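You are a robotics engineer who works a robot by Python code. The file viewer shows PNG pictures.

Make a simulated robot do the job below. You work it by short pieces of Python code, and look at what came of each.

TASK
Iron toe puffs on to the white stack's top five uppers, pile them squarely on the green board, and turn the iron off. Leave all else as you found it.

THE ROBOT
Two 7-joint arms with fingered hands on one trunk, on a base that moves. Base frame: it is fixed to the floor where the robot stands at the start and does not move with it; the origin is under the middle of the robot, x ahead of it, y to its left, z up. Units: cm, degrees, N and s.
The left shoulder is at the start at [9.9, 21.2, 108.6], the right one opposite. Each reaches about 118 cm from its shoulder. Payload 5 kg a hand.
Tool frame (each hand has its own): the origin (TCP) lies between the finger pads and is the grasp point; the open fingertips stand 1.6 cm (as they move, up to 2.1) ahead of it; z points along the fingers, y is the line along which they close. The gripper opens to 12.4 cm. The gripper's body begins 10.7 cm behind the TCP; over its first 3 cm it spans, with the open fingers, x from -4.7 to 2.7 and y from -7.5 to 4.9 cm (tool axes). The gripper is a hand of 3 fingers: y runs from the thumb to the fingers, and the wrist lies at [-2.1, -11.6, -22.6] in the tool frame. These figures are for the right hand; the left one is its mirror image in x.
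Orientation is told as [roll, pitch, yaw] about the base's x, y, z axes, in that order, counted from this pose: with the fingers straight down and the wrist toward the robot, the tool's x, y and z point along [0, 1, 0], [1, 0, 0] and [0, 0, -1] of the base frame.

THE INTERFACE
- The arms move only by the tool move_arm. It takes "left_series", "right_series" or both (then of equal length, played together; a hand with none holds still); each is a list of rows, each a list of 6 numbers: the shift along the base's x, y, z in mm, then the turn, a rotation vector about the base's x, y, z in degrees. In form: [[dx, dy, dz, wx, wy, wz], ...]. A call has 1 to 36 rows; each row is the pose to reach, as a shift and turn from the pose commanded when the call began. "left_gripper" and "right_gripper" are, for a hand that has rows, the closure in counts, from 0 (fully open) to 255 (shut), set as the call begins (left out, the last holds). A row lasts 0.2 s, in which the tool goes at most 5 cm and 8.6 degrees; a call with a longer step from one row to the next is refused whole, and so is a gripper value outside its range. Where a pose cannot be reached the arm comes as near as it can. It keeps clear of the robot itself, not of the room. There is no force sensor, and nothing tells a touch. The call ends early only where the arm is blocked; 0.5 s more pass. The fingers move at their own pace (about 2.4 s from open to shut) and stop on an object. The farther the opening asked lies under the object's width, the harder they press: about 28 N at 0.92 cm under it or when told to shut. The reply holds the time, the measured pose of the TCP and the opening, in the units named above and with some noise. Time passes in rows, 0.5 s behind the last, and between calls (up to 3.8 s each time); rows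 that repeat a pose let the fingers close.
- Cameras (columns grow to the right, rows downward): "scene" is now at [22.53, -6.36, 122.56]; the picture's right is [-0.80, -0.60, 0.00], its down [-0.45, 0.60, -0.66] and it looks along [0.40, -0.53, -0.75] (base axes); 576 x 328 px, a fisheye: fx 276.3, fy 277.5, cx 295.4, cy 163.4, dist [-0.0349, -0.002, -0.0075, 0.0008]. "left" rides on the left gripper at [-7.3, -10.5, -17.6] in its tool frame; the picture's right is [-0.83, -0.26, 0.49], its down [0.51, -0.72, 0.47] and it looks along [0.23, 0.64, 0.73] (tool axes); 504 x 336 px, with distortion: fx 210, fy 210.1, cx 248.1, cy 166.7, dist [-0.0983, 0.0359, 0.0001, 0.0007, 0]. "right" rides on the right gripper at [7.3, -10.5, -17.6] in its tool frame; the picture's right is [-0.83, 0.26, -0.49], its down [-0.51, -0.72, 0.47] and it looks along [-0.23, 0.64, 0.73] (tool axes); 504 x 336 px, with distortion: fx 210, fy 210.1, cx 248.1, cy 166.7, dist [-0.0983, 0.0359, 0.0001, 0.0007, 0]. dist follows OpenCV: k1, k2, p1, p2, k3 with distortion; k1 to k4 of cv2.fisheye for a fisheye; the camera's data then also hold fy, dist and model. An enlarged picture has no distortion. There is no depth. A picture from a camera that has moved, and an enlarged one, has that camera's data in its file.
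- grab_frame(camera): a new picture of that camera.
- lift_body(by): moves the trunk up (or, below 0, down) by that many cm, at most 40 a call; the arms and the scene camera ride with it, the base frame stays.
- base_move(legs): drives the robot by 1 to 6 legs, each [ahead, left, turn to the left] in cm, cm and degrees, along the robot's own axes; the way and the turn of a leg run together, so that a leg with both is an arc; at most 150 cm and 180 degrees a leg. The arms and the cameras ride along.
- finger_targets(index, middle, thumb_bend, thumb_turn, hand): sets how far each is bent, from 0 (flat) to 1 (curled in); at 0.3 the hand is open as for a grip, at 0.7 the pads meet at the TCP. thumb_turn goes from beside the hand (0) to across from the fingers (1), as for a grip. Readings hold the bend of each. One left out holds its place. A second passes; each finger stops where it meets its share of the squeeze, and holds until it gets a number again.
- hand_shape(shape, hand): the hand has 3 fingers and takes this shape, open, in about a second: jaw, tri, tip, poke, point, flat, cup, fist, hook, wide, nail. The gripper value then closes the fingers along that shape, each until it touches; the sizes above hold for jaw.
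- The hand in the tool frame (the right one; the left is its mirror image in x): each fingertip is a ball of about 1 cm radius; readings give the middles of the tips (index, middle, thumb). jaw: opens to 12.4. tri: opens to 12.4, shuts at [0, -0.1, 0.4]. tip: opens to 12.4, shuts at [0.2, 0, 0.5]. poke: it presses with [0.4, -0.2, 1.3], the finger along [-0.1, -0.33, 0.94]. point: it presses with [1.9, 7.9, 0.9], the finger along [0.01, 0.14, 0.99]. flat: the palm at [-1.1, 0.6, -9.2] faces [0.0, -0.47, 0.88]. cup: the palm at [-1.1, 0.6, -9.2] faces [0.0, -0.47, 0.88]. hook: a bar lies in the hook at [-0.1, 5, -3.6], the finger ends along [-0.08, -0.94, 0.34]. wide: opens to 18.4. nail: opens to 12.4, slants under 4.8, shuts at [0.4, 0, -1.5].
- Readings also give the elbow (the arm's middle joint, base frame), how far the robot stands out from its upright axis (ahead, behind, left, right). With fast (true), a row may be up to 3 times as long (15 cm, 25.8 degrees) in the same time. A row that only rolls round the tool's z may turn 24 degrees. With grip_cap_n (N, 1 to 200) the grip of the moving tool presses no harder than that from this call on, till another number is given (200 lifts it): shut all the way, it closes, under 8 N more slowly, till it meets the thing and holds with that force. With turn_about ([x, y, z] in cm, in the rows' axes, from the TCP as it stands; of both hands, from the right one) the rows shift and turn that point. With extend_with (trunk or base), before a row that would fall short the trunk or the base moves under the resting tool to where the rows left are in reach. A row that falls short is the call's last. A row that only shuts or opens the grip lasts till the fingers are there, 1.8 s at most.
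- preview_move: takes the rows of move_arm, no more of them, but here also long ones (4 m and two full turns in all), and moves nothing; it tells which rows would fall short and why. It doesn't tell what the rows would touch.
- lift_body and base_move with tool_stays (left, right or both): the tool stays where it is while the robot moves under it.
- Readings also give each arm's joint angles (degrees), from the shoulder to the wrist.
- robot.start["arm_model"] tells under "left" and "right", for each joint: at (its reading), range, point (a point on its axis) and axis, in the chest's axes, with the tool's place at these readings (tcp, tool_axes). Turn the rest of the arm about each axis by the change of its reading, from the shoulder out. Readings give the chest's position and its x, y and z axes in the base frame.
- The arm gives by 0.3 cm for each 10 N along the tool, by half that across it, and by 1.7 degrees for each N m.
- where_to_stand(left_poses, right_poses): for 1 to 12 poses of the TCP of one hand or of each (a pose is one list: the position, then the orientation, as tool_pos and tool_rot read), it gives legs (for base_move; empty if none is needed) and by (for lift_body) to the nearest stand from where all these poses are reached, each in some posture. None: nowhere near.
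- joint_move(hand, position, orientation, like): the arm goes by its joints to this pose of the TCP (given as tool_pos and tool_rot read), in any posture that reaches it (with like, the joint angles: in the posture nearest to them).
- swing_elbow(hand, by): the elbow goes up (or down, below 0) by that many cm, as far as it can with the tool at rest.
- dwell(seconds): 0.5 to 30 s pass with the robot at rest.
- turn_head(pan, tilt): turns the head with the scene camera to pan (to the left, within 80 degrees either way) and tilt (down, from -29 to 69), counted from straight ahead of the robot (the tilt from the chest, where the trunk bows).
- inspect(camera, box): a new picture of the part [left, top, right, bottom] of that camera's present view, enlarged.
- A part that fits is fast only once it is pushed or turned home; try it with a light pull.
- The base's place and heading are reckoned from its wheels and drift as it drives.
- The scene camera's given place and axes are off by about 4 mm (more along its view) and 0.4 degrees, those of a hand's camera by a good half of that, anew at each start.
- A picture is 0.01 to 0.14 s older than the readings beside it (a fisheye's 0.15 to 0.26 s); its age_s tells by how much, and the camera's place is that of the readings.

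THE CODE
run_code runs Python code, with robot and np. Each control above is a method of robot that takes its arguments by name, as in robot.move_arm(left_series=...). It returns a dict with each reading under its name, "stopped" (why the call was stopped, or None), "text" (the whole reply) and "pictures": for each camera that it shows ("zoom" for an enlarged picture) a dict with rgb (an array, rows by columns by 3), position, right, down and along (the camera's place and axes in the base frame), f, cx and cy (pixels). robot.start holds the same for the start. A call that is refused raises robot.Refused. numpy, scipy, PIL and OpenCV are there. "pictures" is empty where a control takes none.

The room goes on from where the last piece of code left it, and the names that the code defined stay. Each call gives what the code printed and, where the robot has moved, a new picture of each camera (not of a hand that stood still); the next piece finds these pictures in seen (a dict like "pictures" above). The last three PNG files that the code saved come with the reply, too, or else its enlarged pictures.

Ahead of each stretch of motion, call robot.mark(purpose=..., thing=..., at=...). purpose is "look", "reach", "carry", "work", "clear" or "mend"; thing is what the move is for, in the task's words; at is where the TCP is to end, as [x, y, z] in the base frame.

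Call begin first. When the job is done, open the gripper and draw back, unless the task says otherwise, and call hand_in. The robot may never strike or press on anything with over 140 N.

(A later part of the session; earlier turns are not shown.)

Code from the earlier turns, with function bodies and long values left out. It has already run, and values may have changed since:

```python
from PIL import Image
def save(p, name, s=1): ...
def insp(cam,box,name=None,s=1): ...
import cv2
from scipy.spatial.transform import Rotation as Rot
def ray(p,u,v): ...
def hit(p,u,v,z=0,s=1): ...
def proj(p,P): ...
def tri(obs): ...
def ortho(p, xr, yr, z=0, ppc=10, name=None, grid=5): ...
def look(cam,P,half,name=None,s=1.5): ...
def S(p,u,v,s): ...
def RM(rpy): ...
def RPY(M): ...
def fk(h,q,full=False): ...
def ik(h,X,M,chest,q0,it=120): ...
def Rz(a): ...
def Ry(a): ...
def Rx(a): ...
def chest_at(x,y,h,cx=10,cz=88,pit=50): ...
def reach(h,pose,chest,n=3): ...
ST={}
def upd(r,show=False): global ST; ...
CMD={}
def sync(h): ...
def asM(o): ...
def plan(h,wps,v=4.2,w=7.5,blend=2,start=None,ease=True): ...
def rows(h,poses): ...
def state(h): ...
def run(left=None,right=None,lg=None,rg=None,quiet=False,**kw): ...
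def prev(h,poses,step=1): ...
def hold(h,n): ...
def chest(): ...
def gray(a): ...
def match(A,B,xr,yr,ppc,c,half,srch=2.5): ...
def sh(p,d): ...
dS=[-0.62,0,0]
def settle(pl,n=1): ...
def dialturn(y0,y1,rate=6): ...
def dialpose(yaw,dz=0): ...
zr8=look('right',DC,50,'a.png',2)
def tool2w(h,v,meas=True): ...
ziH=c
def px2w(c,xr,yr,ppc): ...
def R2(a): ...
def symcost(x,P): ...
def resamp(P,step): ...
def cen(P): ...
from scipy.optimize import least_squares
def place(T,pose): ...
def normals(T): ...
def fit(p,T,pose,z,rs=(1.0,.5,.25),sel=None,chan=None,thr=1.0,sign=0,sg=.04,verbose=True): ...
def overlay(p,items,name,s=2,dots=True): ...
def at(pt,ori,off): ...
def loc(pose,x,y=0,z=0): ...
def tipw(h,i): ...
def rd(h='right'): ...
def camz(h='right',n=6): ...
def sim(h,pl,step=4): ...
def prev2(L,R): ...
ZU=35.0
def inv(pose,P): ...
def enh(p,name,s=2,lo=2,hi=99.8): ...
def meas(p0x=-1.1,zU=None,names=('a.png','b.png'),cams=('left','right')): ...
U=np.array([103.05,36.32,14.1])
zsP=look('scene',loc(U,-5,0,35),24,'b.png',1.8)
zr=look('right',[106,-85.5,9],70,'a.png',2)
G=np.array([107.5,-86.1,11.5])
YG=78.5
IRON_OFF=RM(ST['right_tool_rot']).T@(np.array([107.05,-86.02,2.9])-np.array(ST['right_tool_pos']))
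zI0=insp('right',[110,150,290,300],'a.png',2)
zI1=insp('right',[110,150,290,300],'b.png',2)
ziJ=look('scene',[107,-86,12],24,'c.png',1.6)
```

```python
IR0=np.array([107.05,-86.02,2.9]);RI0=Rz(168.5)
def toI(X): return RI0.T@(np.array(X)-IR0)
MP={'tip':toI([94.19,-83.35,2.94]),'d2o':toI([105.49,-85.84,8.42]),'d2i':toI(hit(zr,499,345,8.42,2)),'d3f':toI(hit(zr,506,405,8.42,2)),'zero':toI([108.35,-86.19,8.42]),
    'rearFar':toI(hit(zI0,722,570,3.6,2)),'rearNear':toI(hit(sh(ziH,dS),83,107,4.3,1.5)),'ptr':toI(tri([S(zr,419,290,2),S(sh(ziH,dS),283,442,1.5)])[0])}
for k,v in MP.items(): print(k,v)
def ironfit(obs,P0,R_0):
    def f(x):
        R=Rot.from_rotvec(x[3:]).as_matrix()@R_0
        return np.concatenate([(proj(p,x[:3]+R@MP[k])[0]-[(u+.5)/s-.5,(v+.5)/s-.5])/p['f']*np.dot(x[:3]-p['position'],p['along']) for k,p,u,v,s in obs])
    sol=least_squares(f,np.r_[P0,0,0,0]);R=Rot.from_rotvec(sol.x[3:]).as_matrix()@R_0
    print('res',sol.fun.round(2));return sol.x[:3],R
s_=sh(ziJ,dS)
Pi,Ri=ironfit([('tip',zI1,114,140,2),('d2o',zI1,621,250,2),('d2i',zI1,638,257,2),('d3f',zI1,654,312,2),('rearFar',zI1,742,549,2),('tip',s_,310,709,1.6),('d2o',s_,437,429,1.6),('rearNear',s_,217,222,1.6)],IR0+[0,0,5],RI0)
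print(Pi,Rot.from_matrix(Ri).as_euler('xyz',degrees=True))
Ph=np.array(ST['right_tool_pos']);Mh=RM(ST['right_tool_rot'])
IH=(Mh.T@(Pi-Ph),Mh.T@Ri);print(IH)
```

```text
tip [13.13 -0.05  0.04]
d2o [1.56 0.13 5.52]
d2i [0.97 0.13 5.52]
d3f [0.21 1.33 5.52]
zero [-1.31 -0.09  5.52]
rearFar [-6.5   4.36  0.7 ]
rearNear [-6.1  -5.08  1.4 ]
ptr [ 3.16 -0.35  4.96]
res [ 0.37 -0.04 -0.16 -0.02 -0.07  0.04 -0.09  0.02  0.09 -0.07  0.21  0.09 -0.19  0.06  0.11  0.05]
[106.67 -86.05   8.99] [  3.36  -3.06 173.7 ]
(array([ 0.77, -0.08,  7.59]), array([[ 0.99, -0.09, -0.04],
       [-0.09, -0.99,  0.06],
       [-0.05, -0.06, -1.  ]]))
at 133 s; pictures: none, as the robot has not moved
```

```python
def ironpose(P,yaw,tilt=(0,0)):
    Ri=Rz(yaw)@Ry(tilt[1])@Rx(tilt[0]);M=Ri@IH[1].T;return (np.array(P,float)-M@IH[0],M)
def overpuff(dz,x=-5.5,y=-1.1,da=7,tilt=(0,0)): return ironpose(loc(U,x,y,ZU+dz),U[2]+90+da,tilt)
plC=settle(plan('right',[ironpose([108,-78,20],168),ironpose([111,-45,33],150),ironpose([107,0,44],122),overpuff(6)],v=4.2,blend=3))
print(len(plC),plC[-1][0],RPY(plC[-1][1]));r=prev('right',plC+[overpuff(0)])
if 'fall short' not in r['text']:
    run(right=plC)
    zI2=insp('right',[90,150,290,300],'a.png',2)
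    zL2=look('left',loc(U,-5,0,41),62,'b.png',2)
```

```text
36 [97.72 33.39 48.61] [-2.54 -3.63 15.89]
every row is in reach
right fingertips at the last pose, as now bent (base frame): [[98.4, 34.3, 42.5], [98.5, 32.1, 42.7], [96.8, 33.2, 42.6]]
right t 141.9 pos [97.69, 33.31, 48.64] rot [-2.2, -3.9, 15.8] | cmd [97.72 33.39 48.61] [-2.54 -3.63 15.89] | w 0.85 tips [[0.74, 0.59, 0.19], [-1.49, 0.35, 0.14], [0.15, -0.93, 0.18]] q [112.7, -6.3, -86.1, 90.0, 25.0, -103.6, 93.1] elb [102.48, -12.36, 67.3]
at 143 s; pictures: scene, right, a.png, b.png
```

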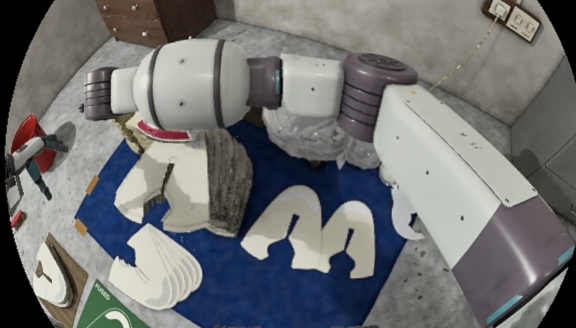

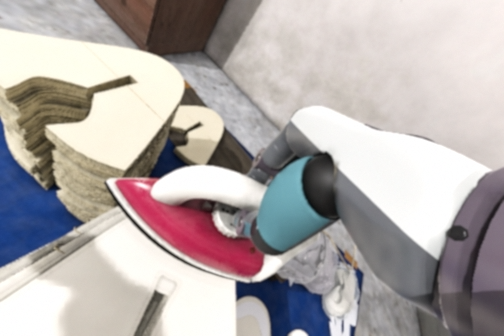

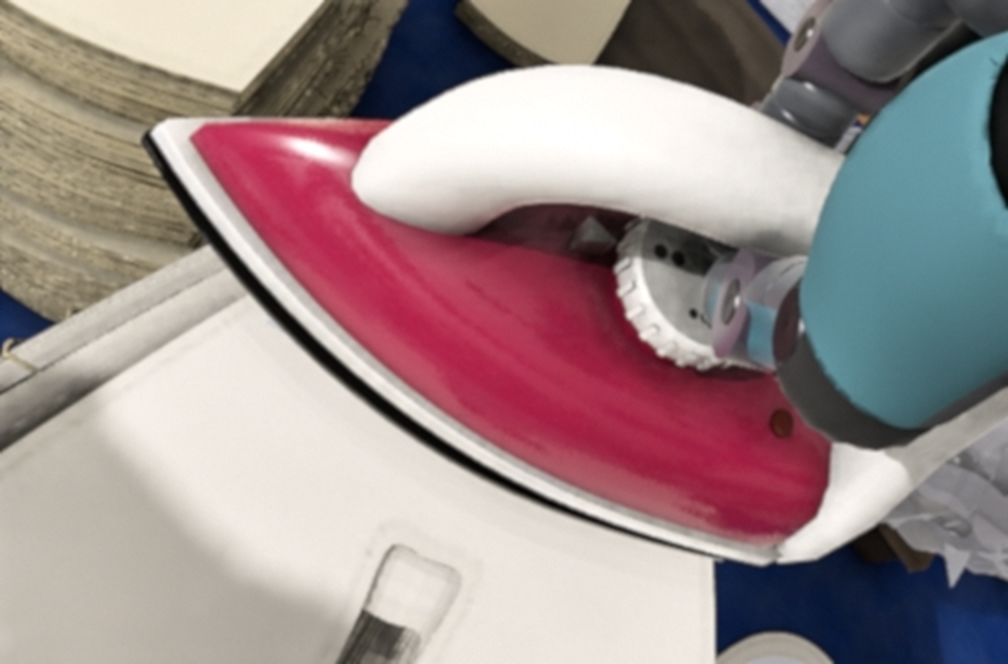

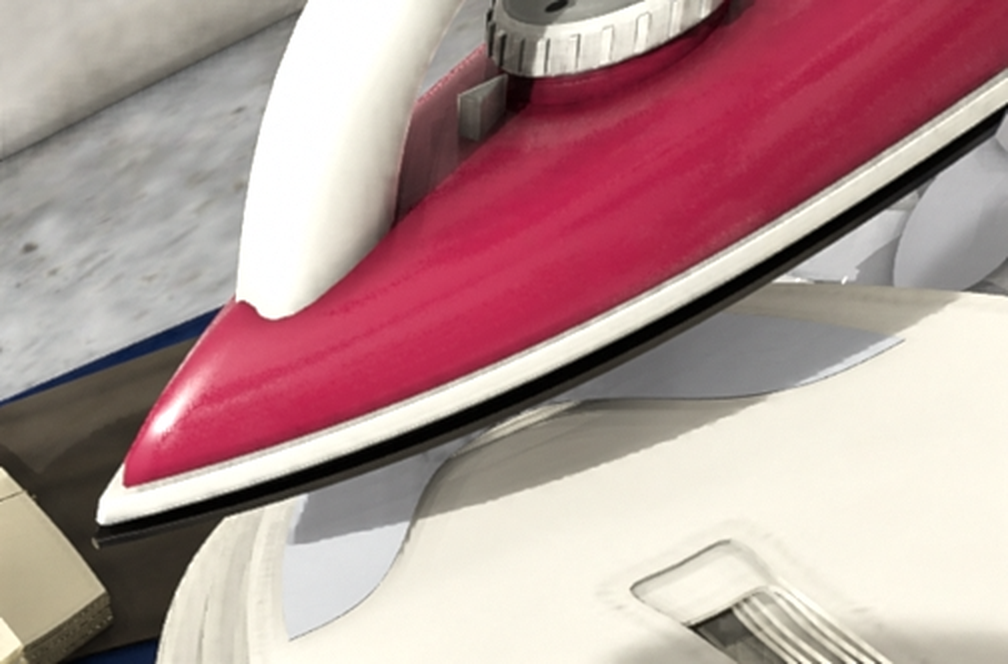

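```python
zL3=insp('left',[335,0,495,130],'a.png',2)
zS3=look('scene',loc(U,-9,0,42),34,'b.png',1.8)
print(tri([S(zI2,146,143,2),S(zL2,95,543,2)]),tri([S(zI2,153,128,2),S(zL2,99,520,2)]))
print('pred',loc(U,-5.5,-1.1,ZU+6)+Rz(U[2]+97)@MP['tip'])
```

```text
(array([92.41, 46.23, 41.65]), [0.09787924730977146, 0.0978792473097757]) (array([92.47, 46.11, 42.34]), [0.2044768026942252, 0.20447680269422125])
pred [93.3  46.19 41.04]
at 143 s; pictures: a.png, b.png
```

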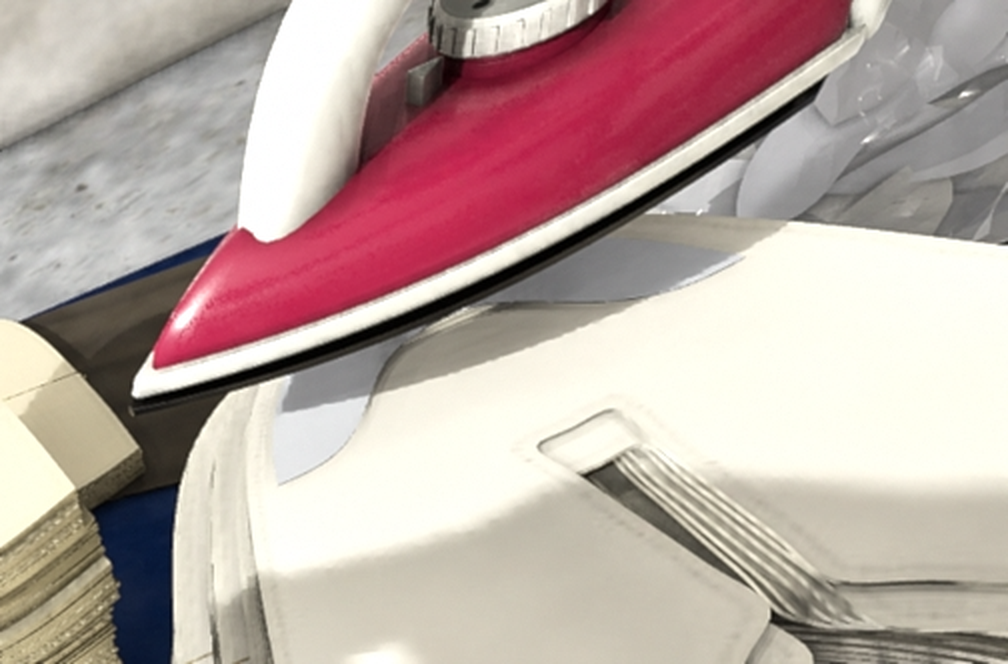

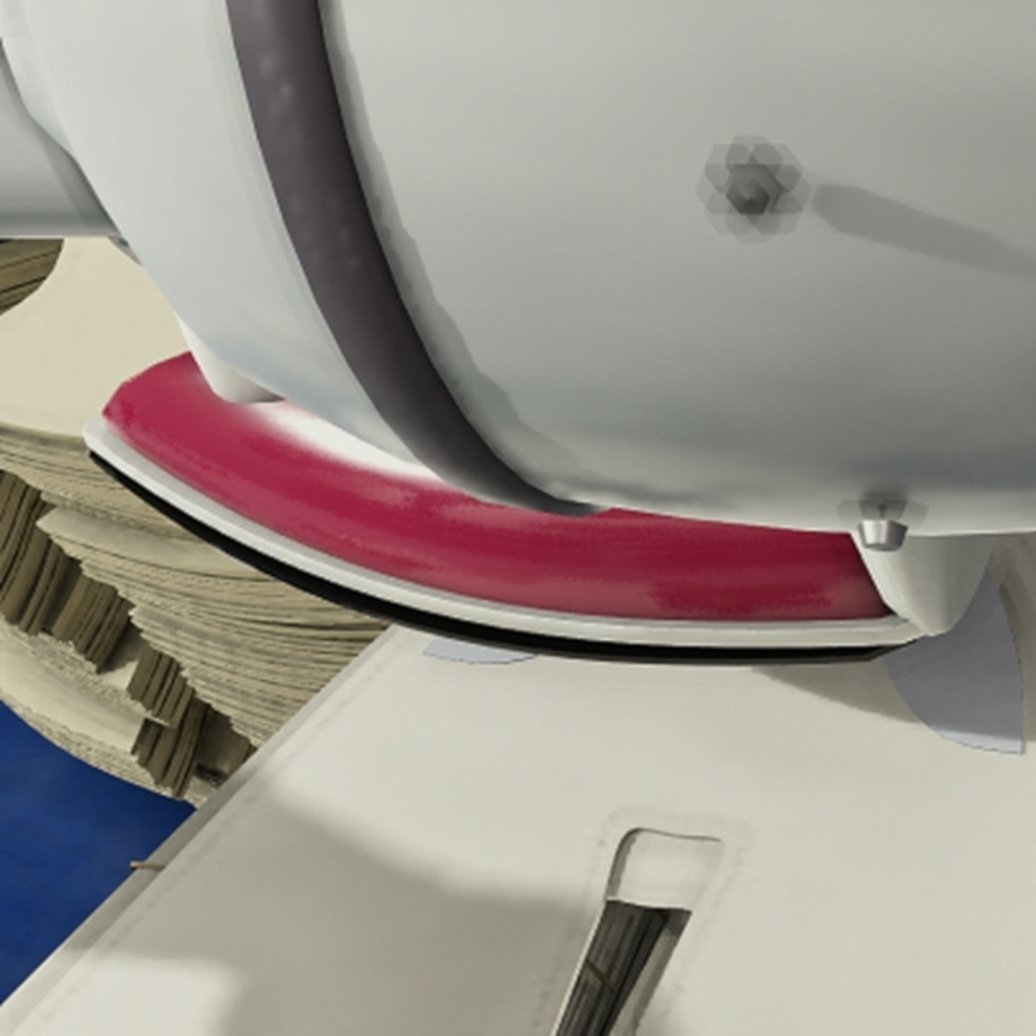

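```python
dS2=[-0.12,0.41,0]
s3=sh(zS3,dS2)
T=tri([S(zI2,146,146,2),S(zL3,131,414,2),S(s3,89,457,1.8)]);print('tip',T)
C=tri([S(zL3,817,99,2),S(s3,866,662,1.8)]);print('corner',C, tri([S(zI2,718,561,2),S(zL3,817,99,2),S(s3,866,662,1.8)]))
def polyray(p,pts,s):
    pts=np.array(pts,float);from scipy.interpolate import splprep,splev
    tck,_=splprep(pts.T,s=0,k=2);return np.array(splev(np.linspace(0,1,200),tck)).T
Ledge=[(131,414),(250,390),(400,340),(550,267),(700,179),(817,99)]
Redge=polyray(zI2,[(146,146),(210,246),(300,347),(420,443),(560,510),(718,561)],2)
Sedge=polyray(zS3,[(89,457),(200,540),(350,614),(550,656),(700,664),(866,662)],1.8)
E=[]
for u,v in Ledge[1:-1]:
    b=min((tri([S(zL3,u,v,2),S(s3,*q,1.8)]) for q in Sedge),key=lambda t:t[1][0]);b2=min((tri([S(zL3,u,v,2),S(zI2,*q,2)]) for q in Redge),key=lambda t:t[1][0]);print(b[0],b2[0])
```

```text
tip (array([92.41, 46.23, 41.53]), [0.08152939118829827, 0.06921940043534068, 0.016579290729711975])
corner (array([94.55, 27.56, 41.25]), [0.036253545112020724, 0.0362535451120169]) (array([94.58, 27.66, 41.16]), [0.15322937361958594, 0.14438470917303203, 0.038128010936583655])
[91.61 42.6  41.24] [91.73 42.58 41.14]
[91.39 38.4  41.13] [91.59 38.35 40.97]
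[92.02 34.41 41.16] [92.22 34.32 41.  ]
[93.72 30.27 40.78] [93.58 30.33 40.89]
at 143 s; pictures: none, as the robot has not moved
```

```python
robot.mark(purpose='work',thing='iron on toe puff',at=[99,32.6,42.3])
kw=dict(x=-4.45,y=-2.2,da=7,tilt=(0,1.5))
run(right=plan('right',[overpuff(1.6,**kw),overpuff(-0.35,**kw)+(.7,)],v=1.8,blend=1.5)+[overpuff(-0.35,**kw)]*2)
tOn=ST['clock']
zI2=insp('right',[90,150,290,300],'a.png',2)
zL3=insp('left',[335,20,495,150],'b.png',2)
zS3=look('scene',loc(U,-7,0,36),30,'c.png',1.8)
```

```text
right t 144.8 pos [99.0, 32.81, 42.55] rot [-4.0, -3.6, 16.1] | cmd [98.93 32.77 42.26] [-4.04 -3.76 15.99] | w 0.92 tips [[0.74, 0.59, 0.19], [-1.49, 0.35, 0.14], [0.04, -0.86, -0.02]] q [111.5, -5.9, -90.8, 85.9, 24.7, -98.7, 94.2] elb [101.86, -12.92, 65.95]
at 145 s; pictures: scene, right, a.png, b.png, c.png
```

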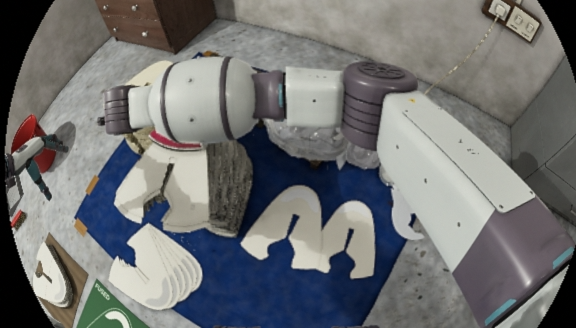

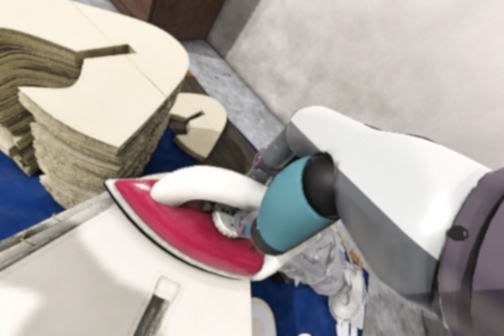

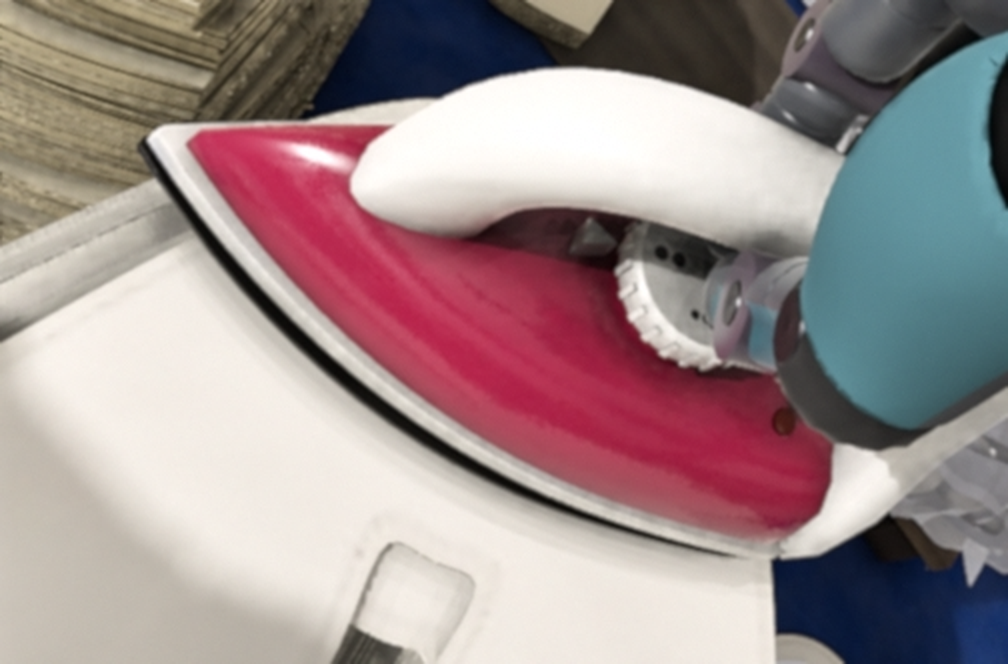

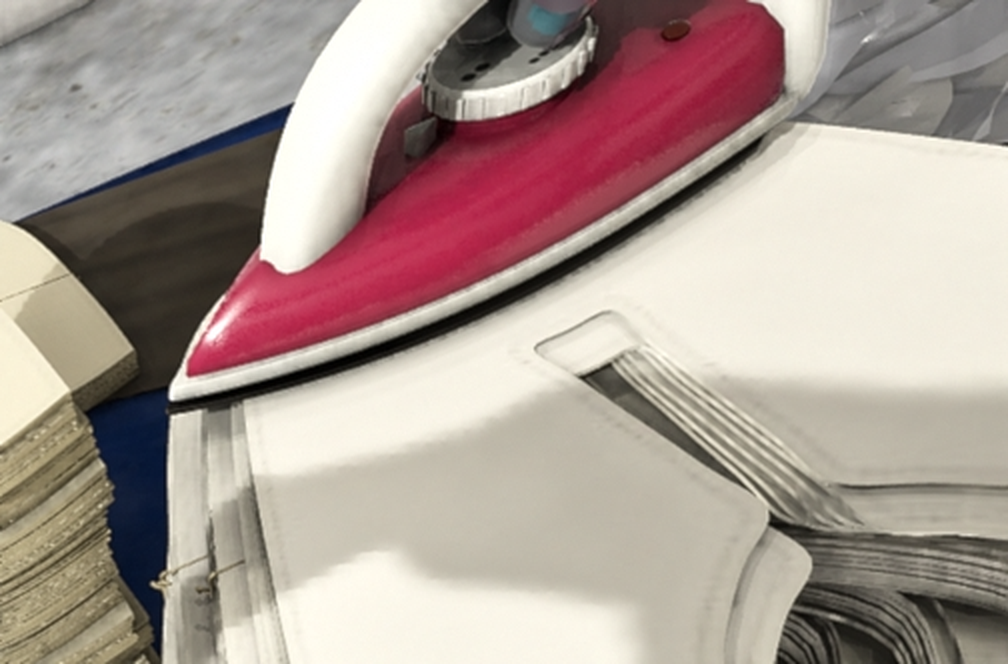

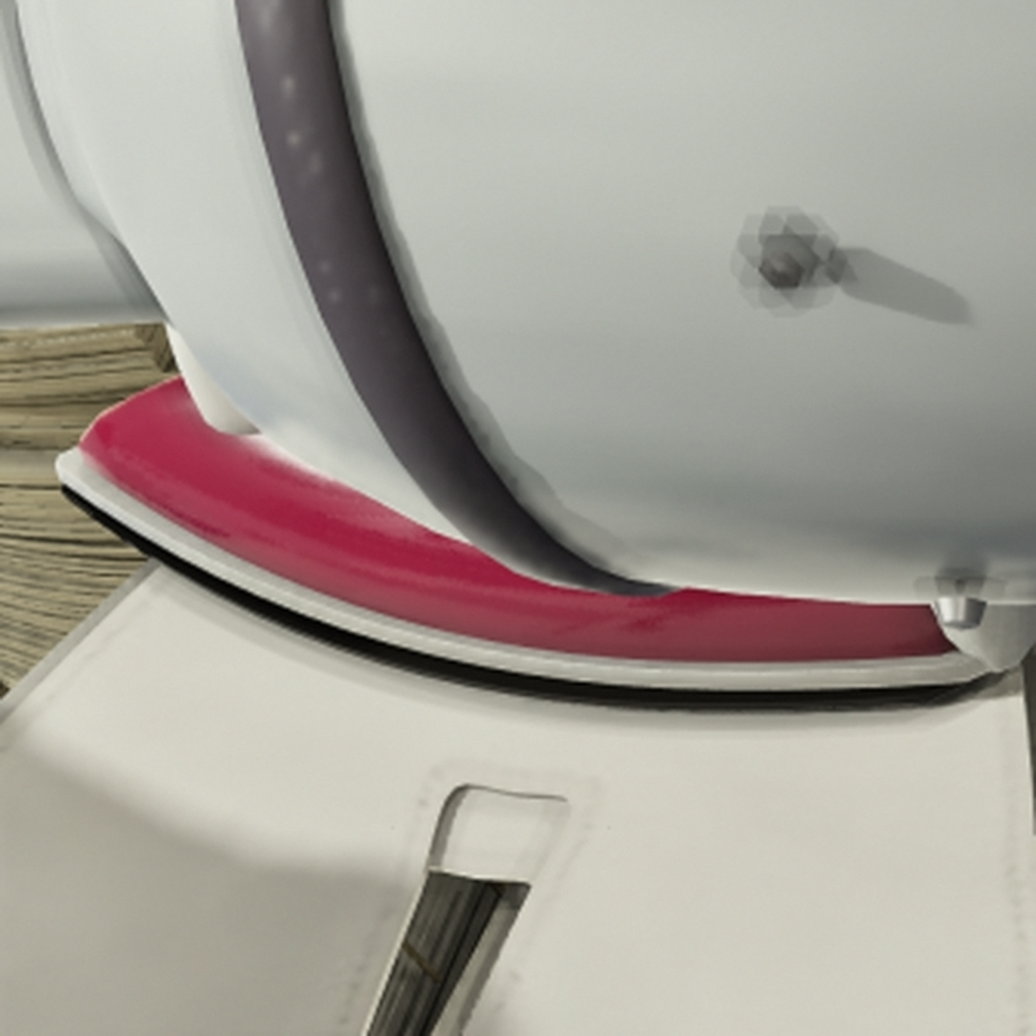

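```python
run(right=[overpuff(-0.5,**kw)]*2,quiet=True); print(ST['clock']-tOn,rd())
rem=5.0-(ST['clock']-tOn)
if rem>.5: upd(robot.dwell(seconds=rem))
print('on for',ST['clock']-tOn)
robot.mark(purpose='look',thing='toe puff',at=[107,24,49])
P,M=CMD['right']
run(right=plan('right',[(P+[0,0,2.5],M,1.3),(P+[9,-7,6.5],M)],v=3))
m=meas(-1.3)
zsP2=look('scene',loc(U,-5,0,35),24,'c.png',1.8)
```

```text
0.6999999999999886 tcp [98.82, 32.66, 42.41] cmdz 42.11 rot [-3.9, -3.7, 15.9] | idx [99.2  33.52 42.21] th [97.98 32.46 42.37] | tips [0.74, 0.59, 0.19] [0.04, -0.86, -0.02] w 0.94
on for 5.0
right t 151.9 pos [107.9, 25.9, 48.61] rot [-4.0, -3.6, 16.0] | cmd [107.93  25.77  48.61] [-4.04 -3.76 15.99] | w 0.94 tips [[0.52, 0.6, 0.22], [-1.52, 0.38, 0.2], [-0.03, -0.92, 0.1]] q [115.9, 5.6, -86.2, 94.4, 28.6, -98.3, 88.7] elb [107.84, -20.36, 69.43]
fit [103.15  36.15  13.79] n 262 / 532 inl 219 med 0.03
fit [101.72  36.02  11.33] n 188 / 210 inl 156 med 0.03
left puff in fitted upper [-1.42  0.22] -2.5 | in U [-1.36  0.03] -2.8
fit [103.11  36.21  14.24] n 119 / 532 inl 109 med 0.009
fit [101.76  35.88  11.78] n 197 / 210 inl 178 med 0.036
right puff in fitted upper [-1.39  0.02] -2.5 | in U [-1.36 -0.11] -2.3
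at 152 s; pictures: scene, right, a.png, b.png, c.png
```

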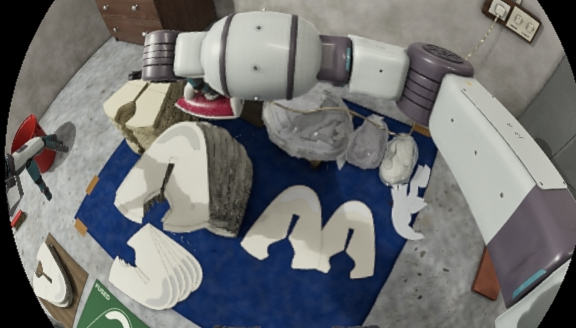

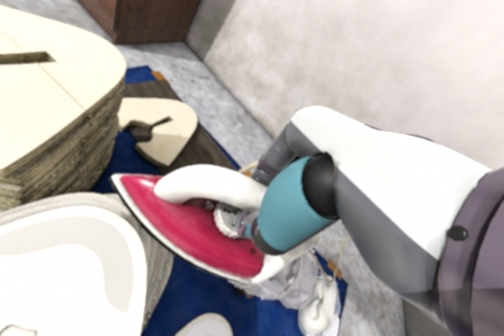

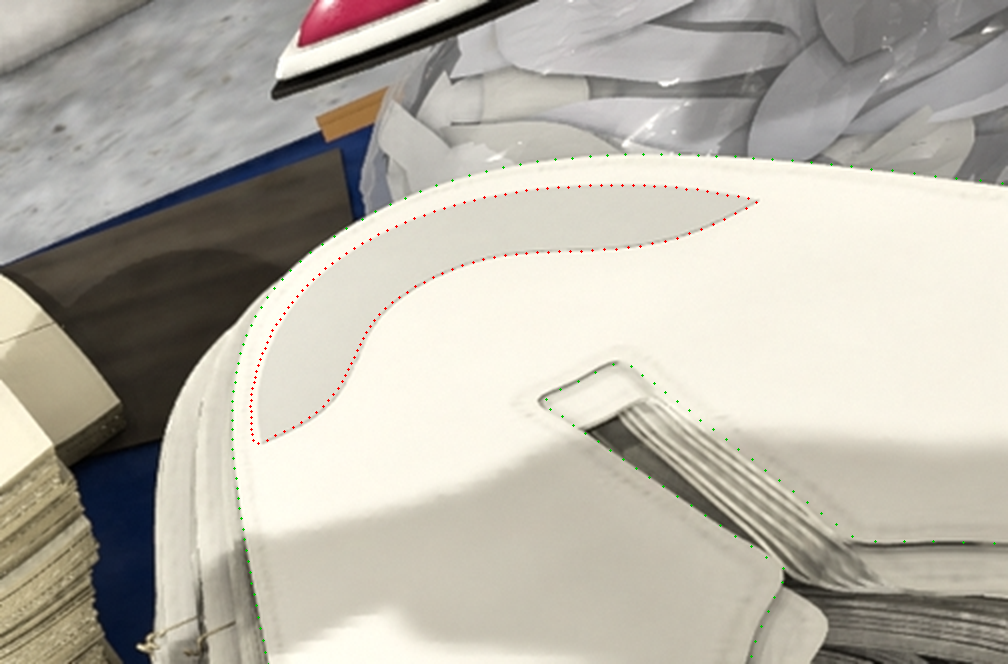

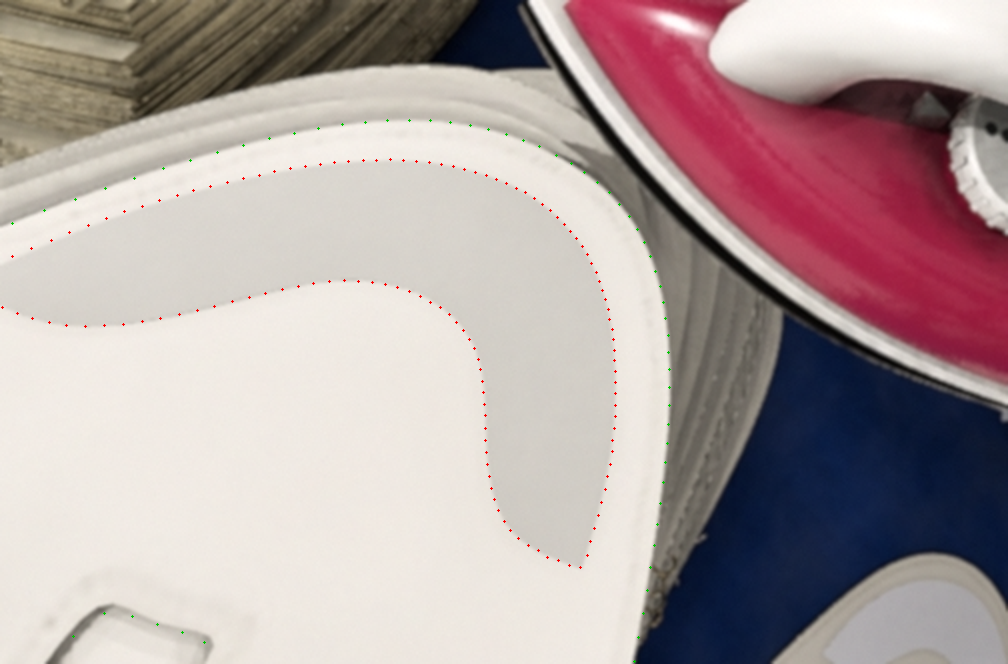

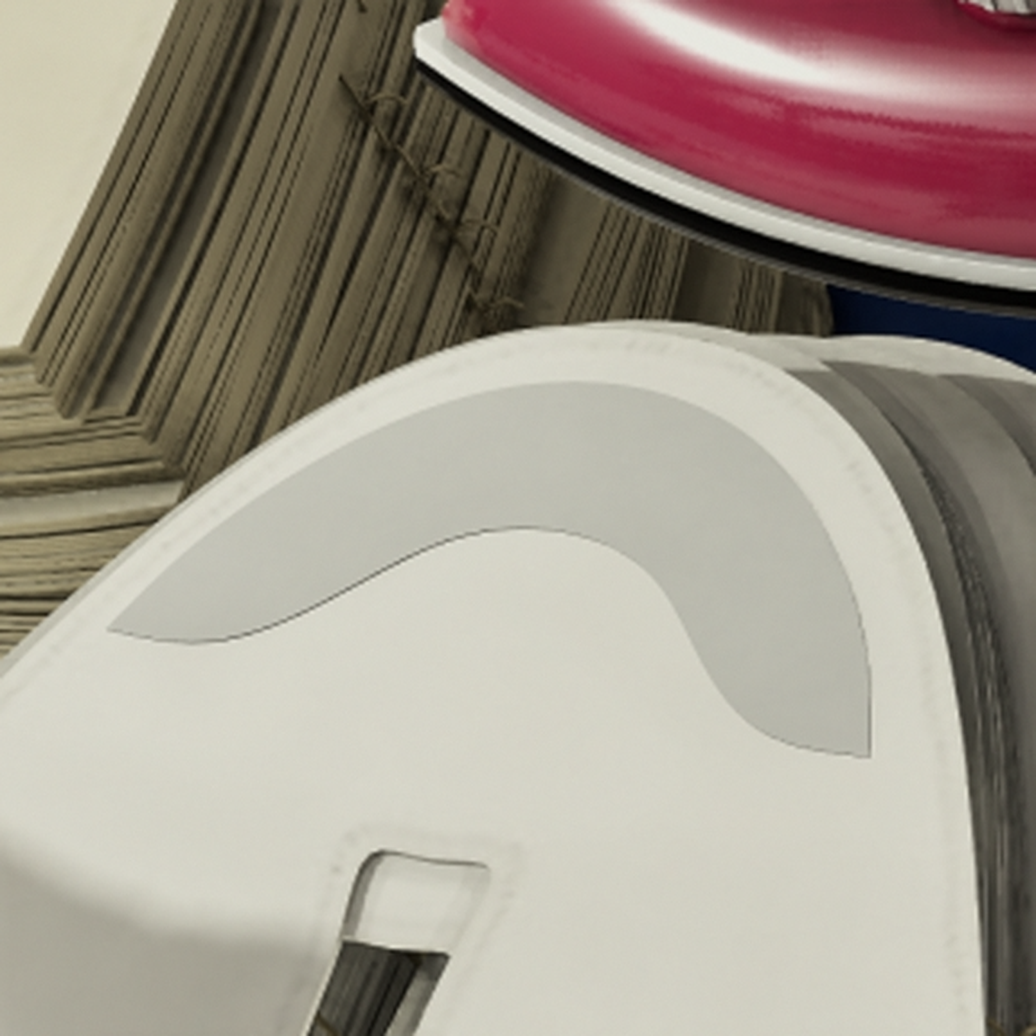

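```python
def col(p,P,r=3):
    u,v=proj(p,P)[0].round().astype(int);return p['rgb'][v-r:v+r+1,u-r:u+r+1].reshape(-1,3).mean(0)
for nm,p in (('before',zsP),('after',zsP2)):
    w=col(p,loc(U,-8,0,35));print(nm,w,[ (col(p,loc(U,x,y,35.1))/w).round(2) for x,y in [(-3.2,0),(-2,0),(-5,5),(-7.8,7.2),(-5.5,-5),(-8.3,-6.8)]])
zf=look('scene',[52,36,1],30,'a.png',1.6)
zw_=insp('scene',[120,110,260,300],'b.png',1.8)
```

```text
before [210.84 209.57 197.12] [array([0.98, 1.  , 1.05]), array([0.83, 0.85, 0.9 ]), array([0.94, 0.96, 1.01]), array([1.01, 1.01, 1.03]), array([0.91, 0.93, 0.98]), array([0.93, 0.95, 1.  ])]
after [213.59 212.29 199.8 ] [array([0.9 , 0.9 , 0.89]), array([0.88, 0.89, 0.88]), array([0.91, 0.91, 0.91]), array([1.  , 1.  , 1.01]), array([0.87, 0.88, 0.87]), array([0.86, 0.86, 0.86])]
at 152 s; pictures: a.png, b.png
```

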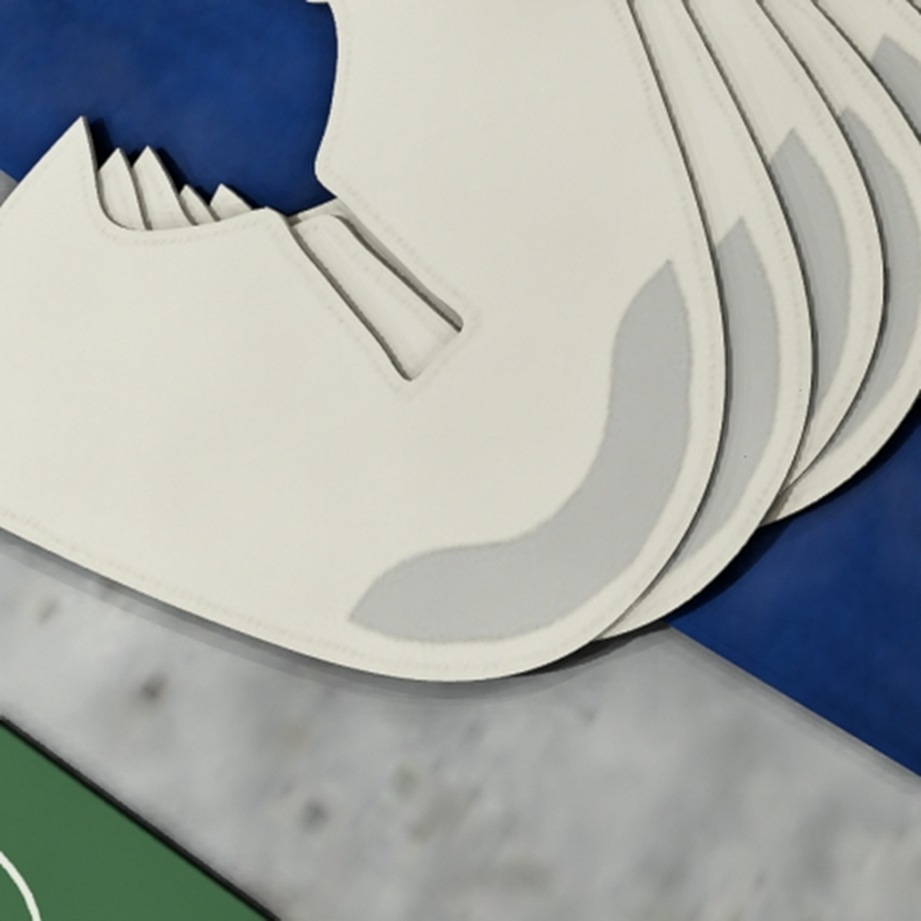

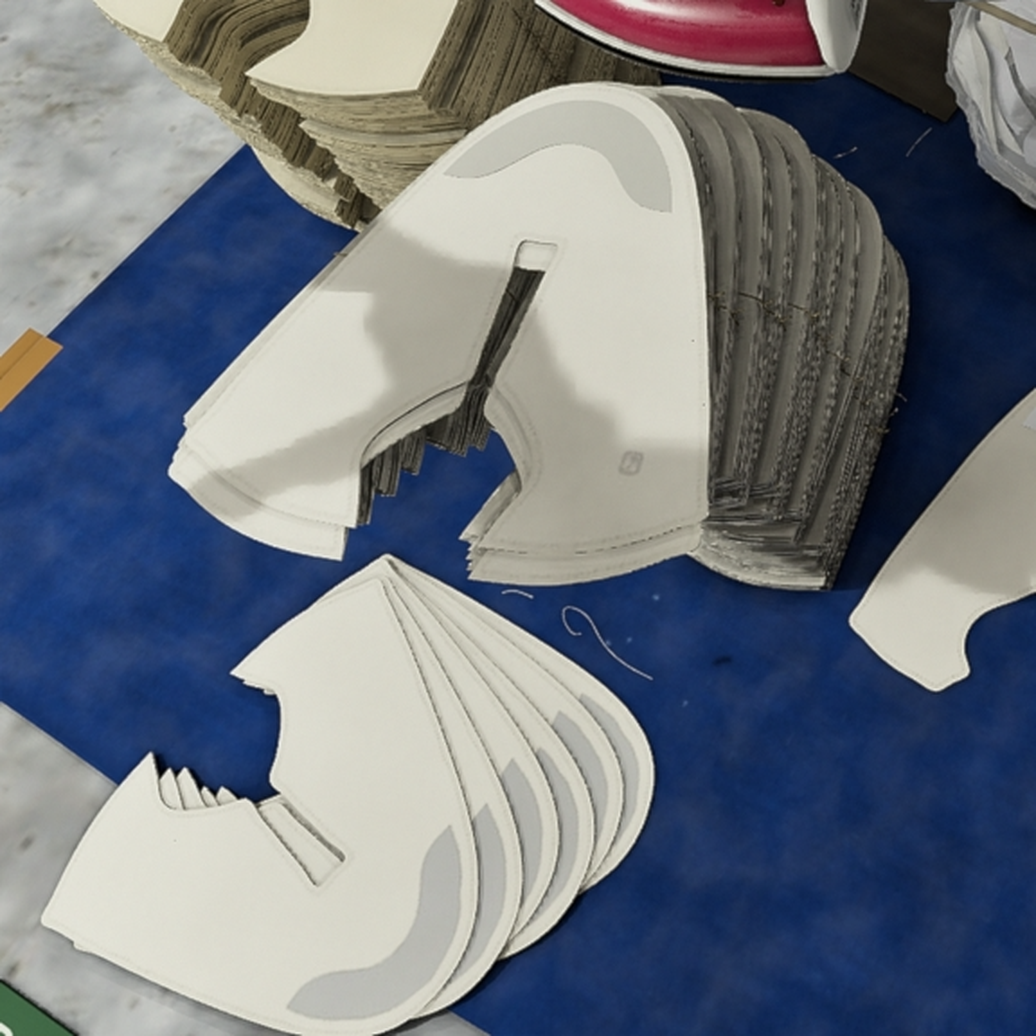

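```python
def orthoU(p,pose,z,xr=(-11,1),yr=(-11,11),ppc=40):
    H=int((xr[1]-xr[0])*ppc);W=int((yr[1]-yr[0])*ppc)
    XX,YY=np.meshgrid(xr[1]-(np.arange(H)+.5)/ppc,yr[1]-(np.arange(W)+.5)/ppc,indexing='ij')
    Q=place(np.c_[XX.ravel(),YY.ravel()],pose);uv=proj(p,np.c_[Q,np.full(len(Q),z)]).reshape(H,W,2).astype(np.float32)
    return cv2.remap(np.ascontiguousarray(p['rgb']).astype(np.uint8),uv[...,0],uv[...,1],cv2.INTER_CUBIC)
def shade(p,pose,z):
    a=orthoU(p,pose,z).astype(np.float32);a=cv2.GaussianBlur(a,(0,0),3);w=np.median(a[330:380,380:500].reshape(-1,3),0)
    r=(a/w).mean(-1);return cv2.applyColorMap(np.clip((r-.8)/.25*255,0,255).astype(np.uint8),cv2.COLORMAP_JET)[...,::-1]
zrP=insp('right',[0,170,190,336]);zlP=look('left',loc(U,-4,0,35),45)
sm1=np.vstack([shade(zsP2,np.r_[U[:2]-dS2[:2],U[2]],35),shade(zrP,U,35),shade(zlP,U,35)])
Image.fromarray(sm1).resize((660,1080)).save('a.png')
```

```text
at 152 s; pictures: a.png
```

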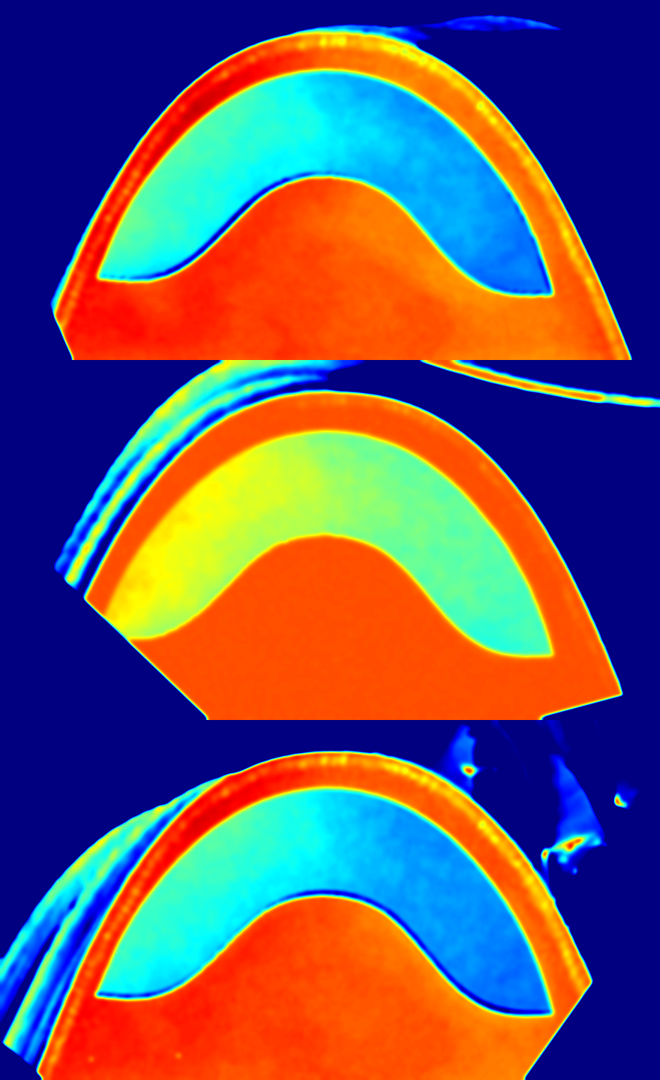

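```python
robot.mark(purpose='work',thing='iron on toe puff',at=[98.5,34.6,42.2])
kw2=dict(x=-4.45,y=-0.4,da=5,tilt=(0,2))
P,M=CMD['right']
dn=plan('right',[overpuff(3,**kw2),overpuff(-0.5,**kw2)+(.9,)],v=3,blend=1.5)
run(right=dn+[dn[-1]]*15,quiet=True);print(rd())
robot.mark(purpose='carry',thing='iron',at=[107.7,-87,11.5])
run(right=plan('right',[overpuff(2.5,**kw2)+(1.3,),(P,M)],v=3),quiet=True)
zsP3=look('scene',loc(U,-5,0,35),24,'a.png',1.8)
for nm,p in (('after1',zsP2),('after2',zsP3)):
    w=col(p,loc(U,-8,0,35));print(nm,w,[ (col(p,loc(U,x,y,35.1),5)/w).round(3) for x,y in [(-3.2,0),(-2,0),(-5,5),(-7.6,6.2),(-5.5,-5),(-8.3,-6.8)]])
```

```text
tcp [98.58, 34.59, 42.39] cmdz 42.12 rot [-4.3, -3.8, 14.1] | idx [99.   35.65 42.12] th [97.74 34.45 42.19] | tips [0.95, 0.65, 0.24] [0.08, -0.86, 0.14] w 0.83
after1 [213.59 212.29 199.8 ] [array([0.9 , 0.9 , 0.89]), array([0.88, 0.89, 0.88]), array([0.91, 0.91, 0.91]), array([0.9 , 0.91, 0.9 ]), array([0.87, 0.88, 0.87]), array([0.86, 0.86, 0.85])]
after2 [213.63 212.43 199.22] [array([0.89, 0.9 , 0.9 ]), array([0.88, 0.89, 0.88]), array([0.91, 0.91, 0.91]), array([0.91, 0.91, 0.91]), array([0.87, 0.87, 0.87]), array([0.86, 0.86, 0.86])]
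at 159 s; pictures: scene, a.png
```

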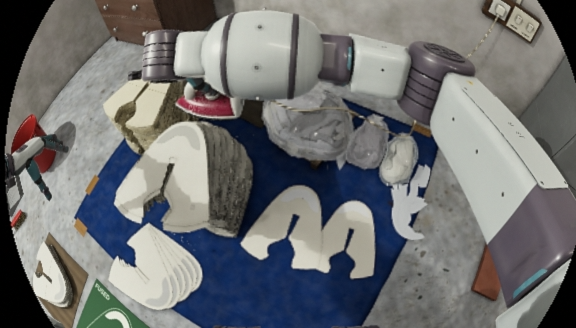

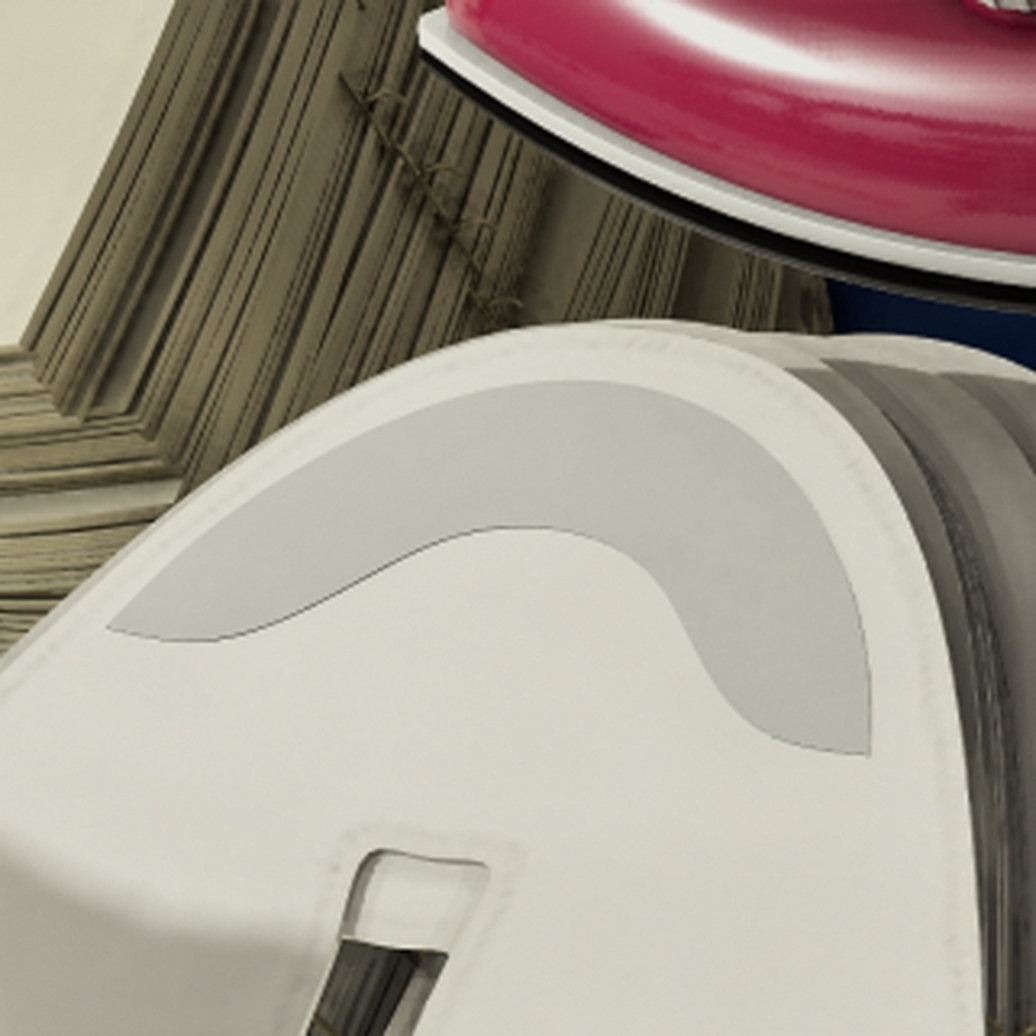

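```python
Ph=np.array([97.69,33.31,48.64]);Mh=RM([-2.2,-3.9,15.8])
IH=(Mh.T@(loc(U,-6.6,-0.85,41.15)-Ph),Mh.T@Rz(109.5)@Ry(-1.6));print(IH[0])
BR=np.array([107.55,-87.3,2.9])
plB=settle(plan('right',[ironpose([111,-5,41],122),ironpose([112,-48,29],150),ironpose([108,-80,13],168.5),ironpose(BR+[0,0,3],168.5)+(2.5,)],v=4.2,blend=3))
r=prev('right',plB+[ironpose(BR,168.5)])
if 'fall short' not in r['text']:
    run(right=plB)
    zI1=insp('right',[60,140,290,336],'a.png',2)
    ziJ=look('scene',[105,-87,7],26,'b.png',1.6)
def edgeM(dirn,al,thumbtop=True):
    return RM([0,90-al,dirn+180]) if thumbtop else RM([0,-(90-al),dirn])
seeds=[[95,111,-80,114,90,-20,2],[50,30,0,60,-70,-20,50],[70,20,0,60,0,0,0],[0,40,0,80,0,0,0],[-20,40,20,80,90,30,0],[-20,40,-20,80,-90,30,0],[60,10,-50,110,40,-60,60],[30,10,40,110,-100,-60,100],[30,10,40,110,100,-60,-100]]
for tt in (True,False):
  for nm,P,dirn,al in [('stack',[97,24,35],129,40),('board',[24.5,38,3],111,45 if tt else 58)]:
    print(tt,nm)
    for s in seeds:
        q,e,el=ik('left',P,edgeM(dirn,al,tt),chest(),s)
        if e<.3: print('   ',q.round(0),el)
```

```text
[ 1.07 -1.15  7.39]
every row is in reach
right fingertips at the last pose, as now bent (base frame): [[107.9, -86.0, 10.3], [109.7, -87.0, 10.5], [108.1, -87.8, 10.3]]
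right t 167.6 pos [108.0, -86.74, 13.24] rot [-3.7, -3.7, 74.8] | cmd [108.27 -86.84  13.41] [-3.8  -4.   74.91] | w 0.87 tips [[0.96, 0.54, 0.22], [-1.57, 0.36, 0.24], [0.09, -1.02, 0.13]] q [40.9, 68.7, -48.8, 35.7, -10.2, 65.9, 38.1] elb [83.02, -77.47, 66.39]
True stack
    [101.  41. -77. 101.  58. -97. -15.] [67.44 40.6  64.57]
    [114.  42. -94. 101.  66. -87. -11.] [70.37 42.32 71.33]
    [ 143.   31. -135.  101.   86.  -61.   -4.] [80.   38.87 88.33]
    [ 122.   41. -106.  101.   71.  -81.   -8.] [72.64 42.55 75.91]
    [-51. 141.  64. 101.  76. -75.  -6.] [74.81 42.1  79.93]
    [  64.  -22.   12.  101.  -40. -112.  -95.] [71.23 -7.69 44.7 ]
    [102.  41. -79. 101.  59. -96. -15.] [67.75 40.87 65.33]
    [  64.  -22.   12.  101.  -40. -112.  -95.] [71.21 -7.65 44.68]
    [  93.   39.  -66.  101.   53. -102.  -19.] [65.88 38.67 60.42]
True board
    [  60.   73. -115.   92.  -22.  -28.   27.] [34.53 44.01 69.33]
    [ 17.  72. -61.  92.  -8. -25.  -3.] [25.71 40.2  70.44]
    [ 12.  71. -55.  92.  -6. -25.  -7.] [24.62 39.51 70.47]
    [  2.  68. -40.  92.   1. -24. -19.] [21.73 37.4  70.4 ]
    [-13.  52.  -8.  92.  22. -29. -62.] [13.14 27.04 68.15]
    [ -11.   31.   13.   92. -148.   39.   82.] [ 9.71 12.65 62.12]
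    [ 20.  73. -65.  92.  -9. -25.   0.] [26.5  40.66 70.4 ]
    [ 65.  -6. 122.  92.  -8. -70. 147.] [62.34  5.13 40.32]
    [  -3.   12.   32.   92.   31.  -51. -125.] [14.06 -0.02 54.29]
False stack
    [ 59. -20.  -2.  77.  74. 113. -90.] [68.15 -7.89 43.29]
    [  59.  -22.    1.   77. -108. -110.   91.] [68.63 -9.41 43.87]
    [ 59. -22.   1.  77.  72. 110. -89.] [68.66 -9.53 43.92]
    [ 59. -22.   1.  77.  72. 110. -89.] [68.66 -9.52 43.91]
    [ 59. -22.   1.  77.  72. 110. -89.] [68.66 -9.53 43.92]
    [  59.  -22.    1.   77. -108. -110.   91.] [68.66 -9.51 43.91]
    [ 59. -22.   1.  77.  72. 110. -89.] [68.65 -9.48 43.9 ]
False board
    [  1.  40. -26.  81. -40. -83. 160.] [15.48 19.36 57.67]
    [  1.   1.  25.  81. -78. -47. 136.] [19.05 -8.07 50.82]
    [  4.  -5.  34.  81. -86. -40. 135.] [ 22.75 -11.62  49.04]
    [  0.   3.  24.  81. 103.  49. -43.] [18.41 -7.27 51.16]
    [ -2.   9.  15.  81. 109.  56. -41.] [15.86 -3.22 52.73]
    [  67.   47. -139.   81. -159.   92.   30.] [45.37 35.97 53.04]
    [ -3.  16.   7.  81. -64. -63. 143.] [14.04  1.61 54.26]
    [  1.   1.  26.  81. -79. -47. 136.] [19.26 -8.32 50.71]
    [  5.  -6.  37.  81.  92.  38. -45.] [ 23.73 -12.35  48.62]
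at 168 s; pictures: scene, right, a.png, b.png
```

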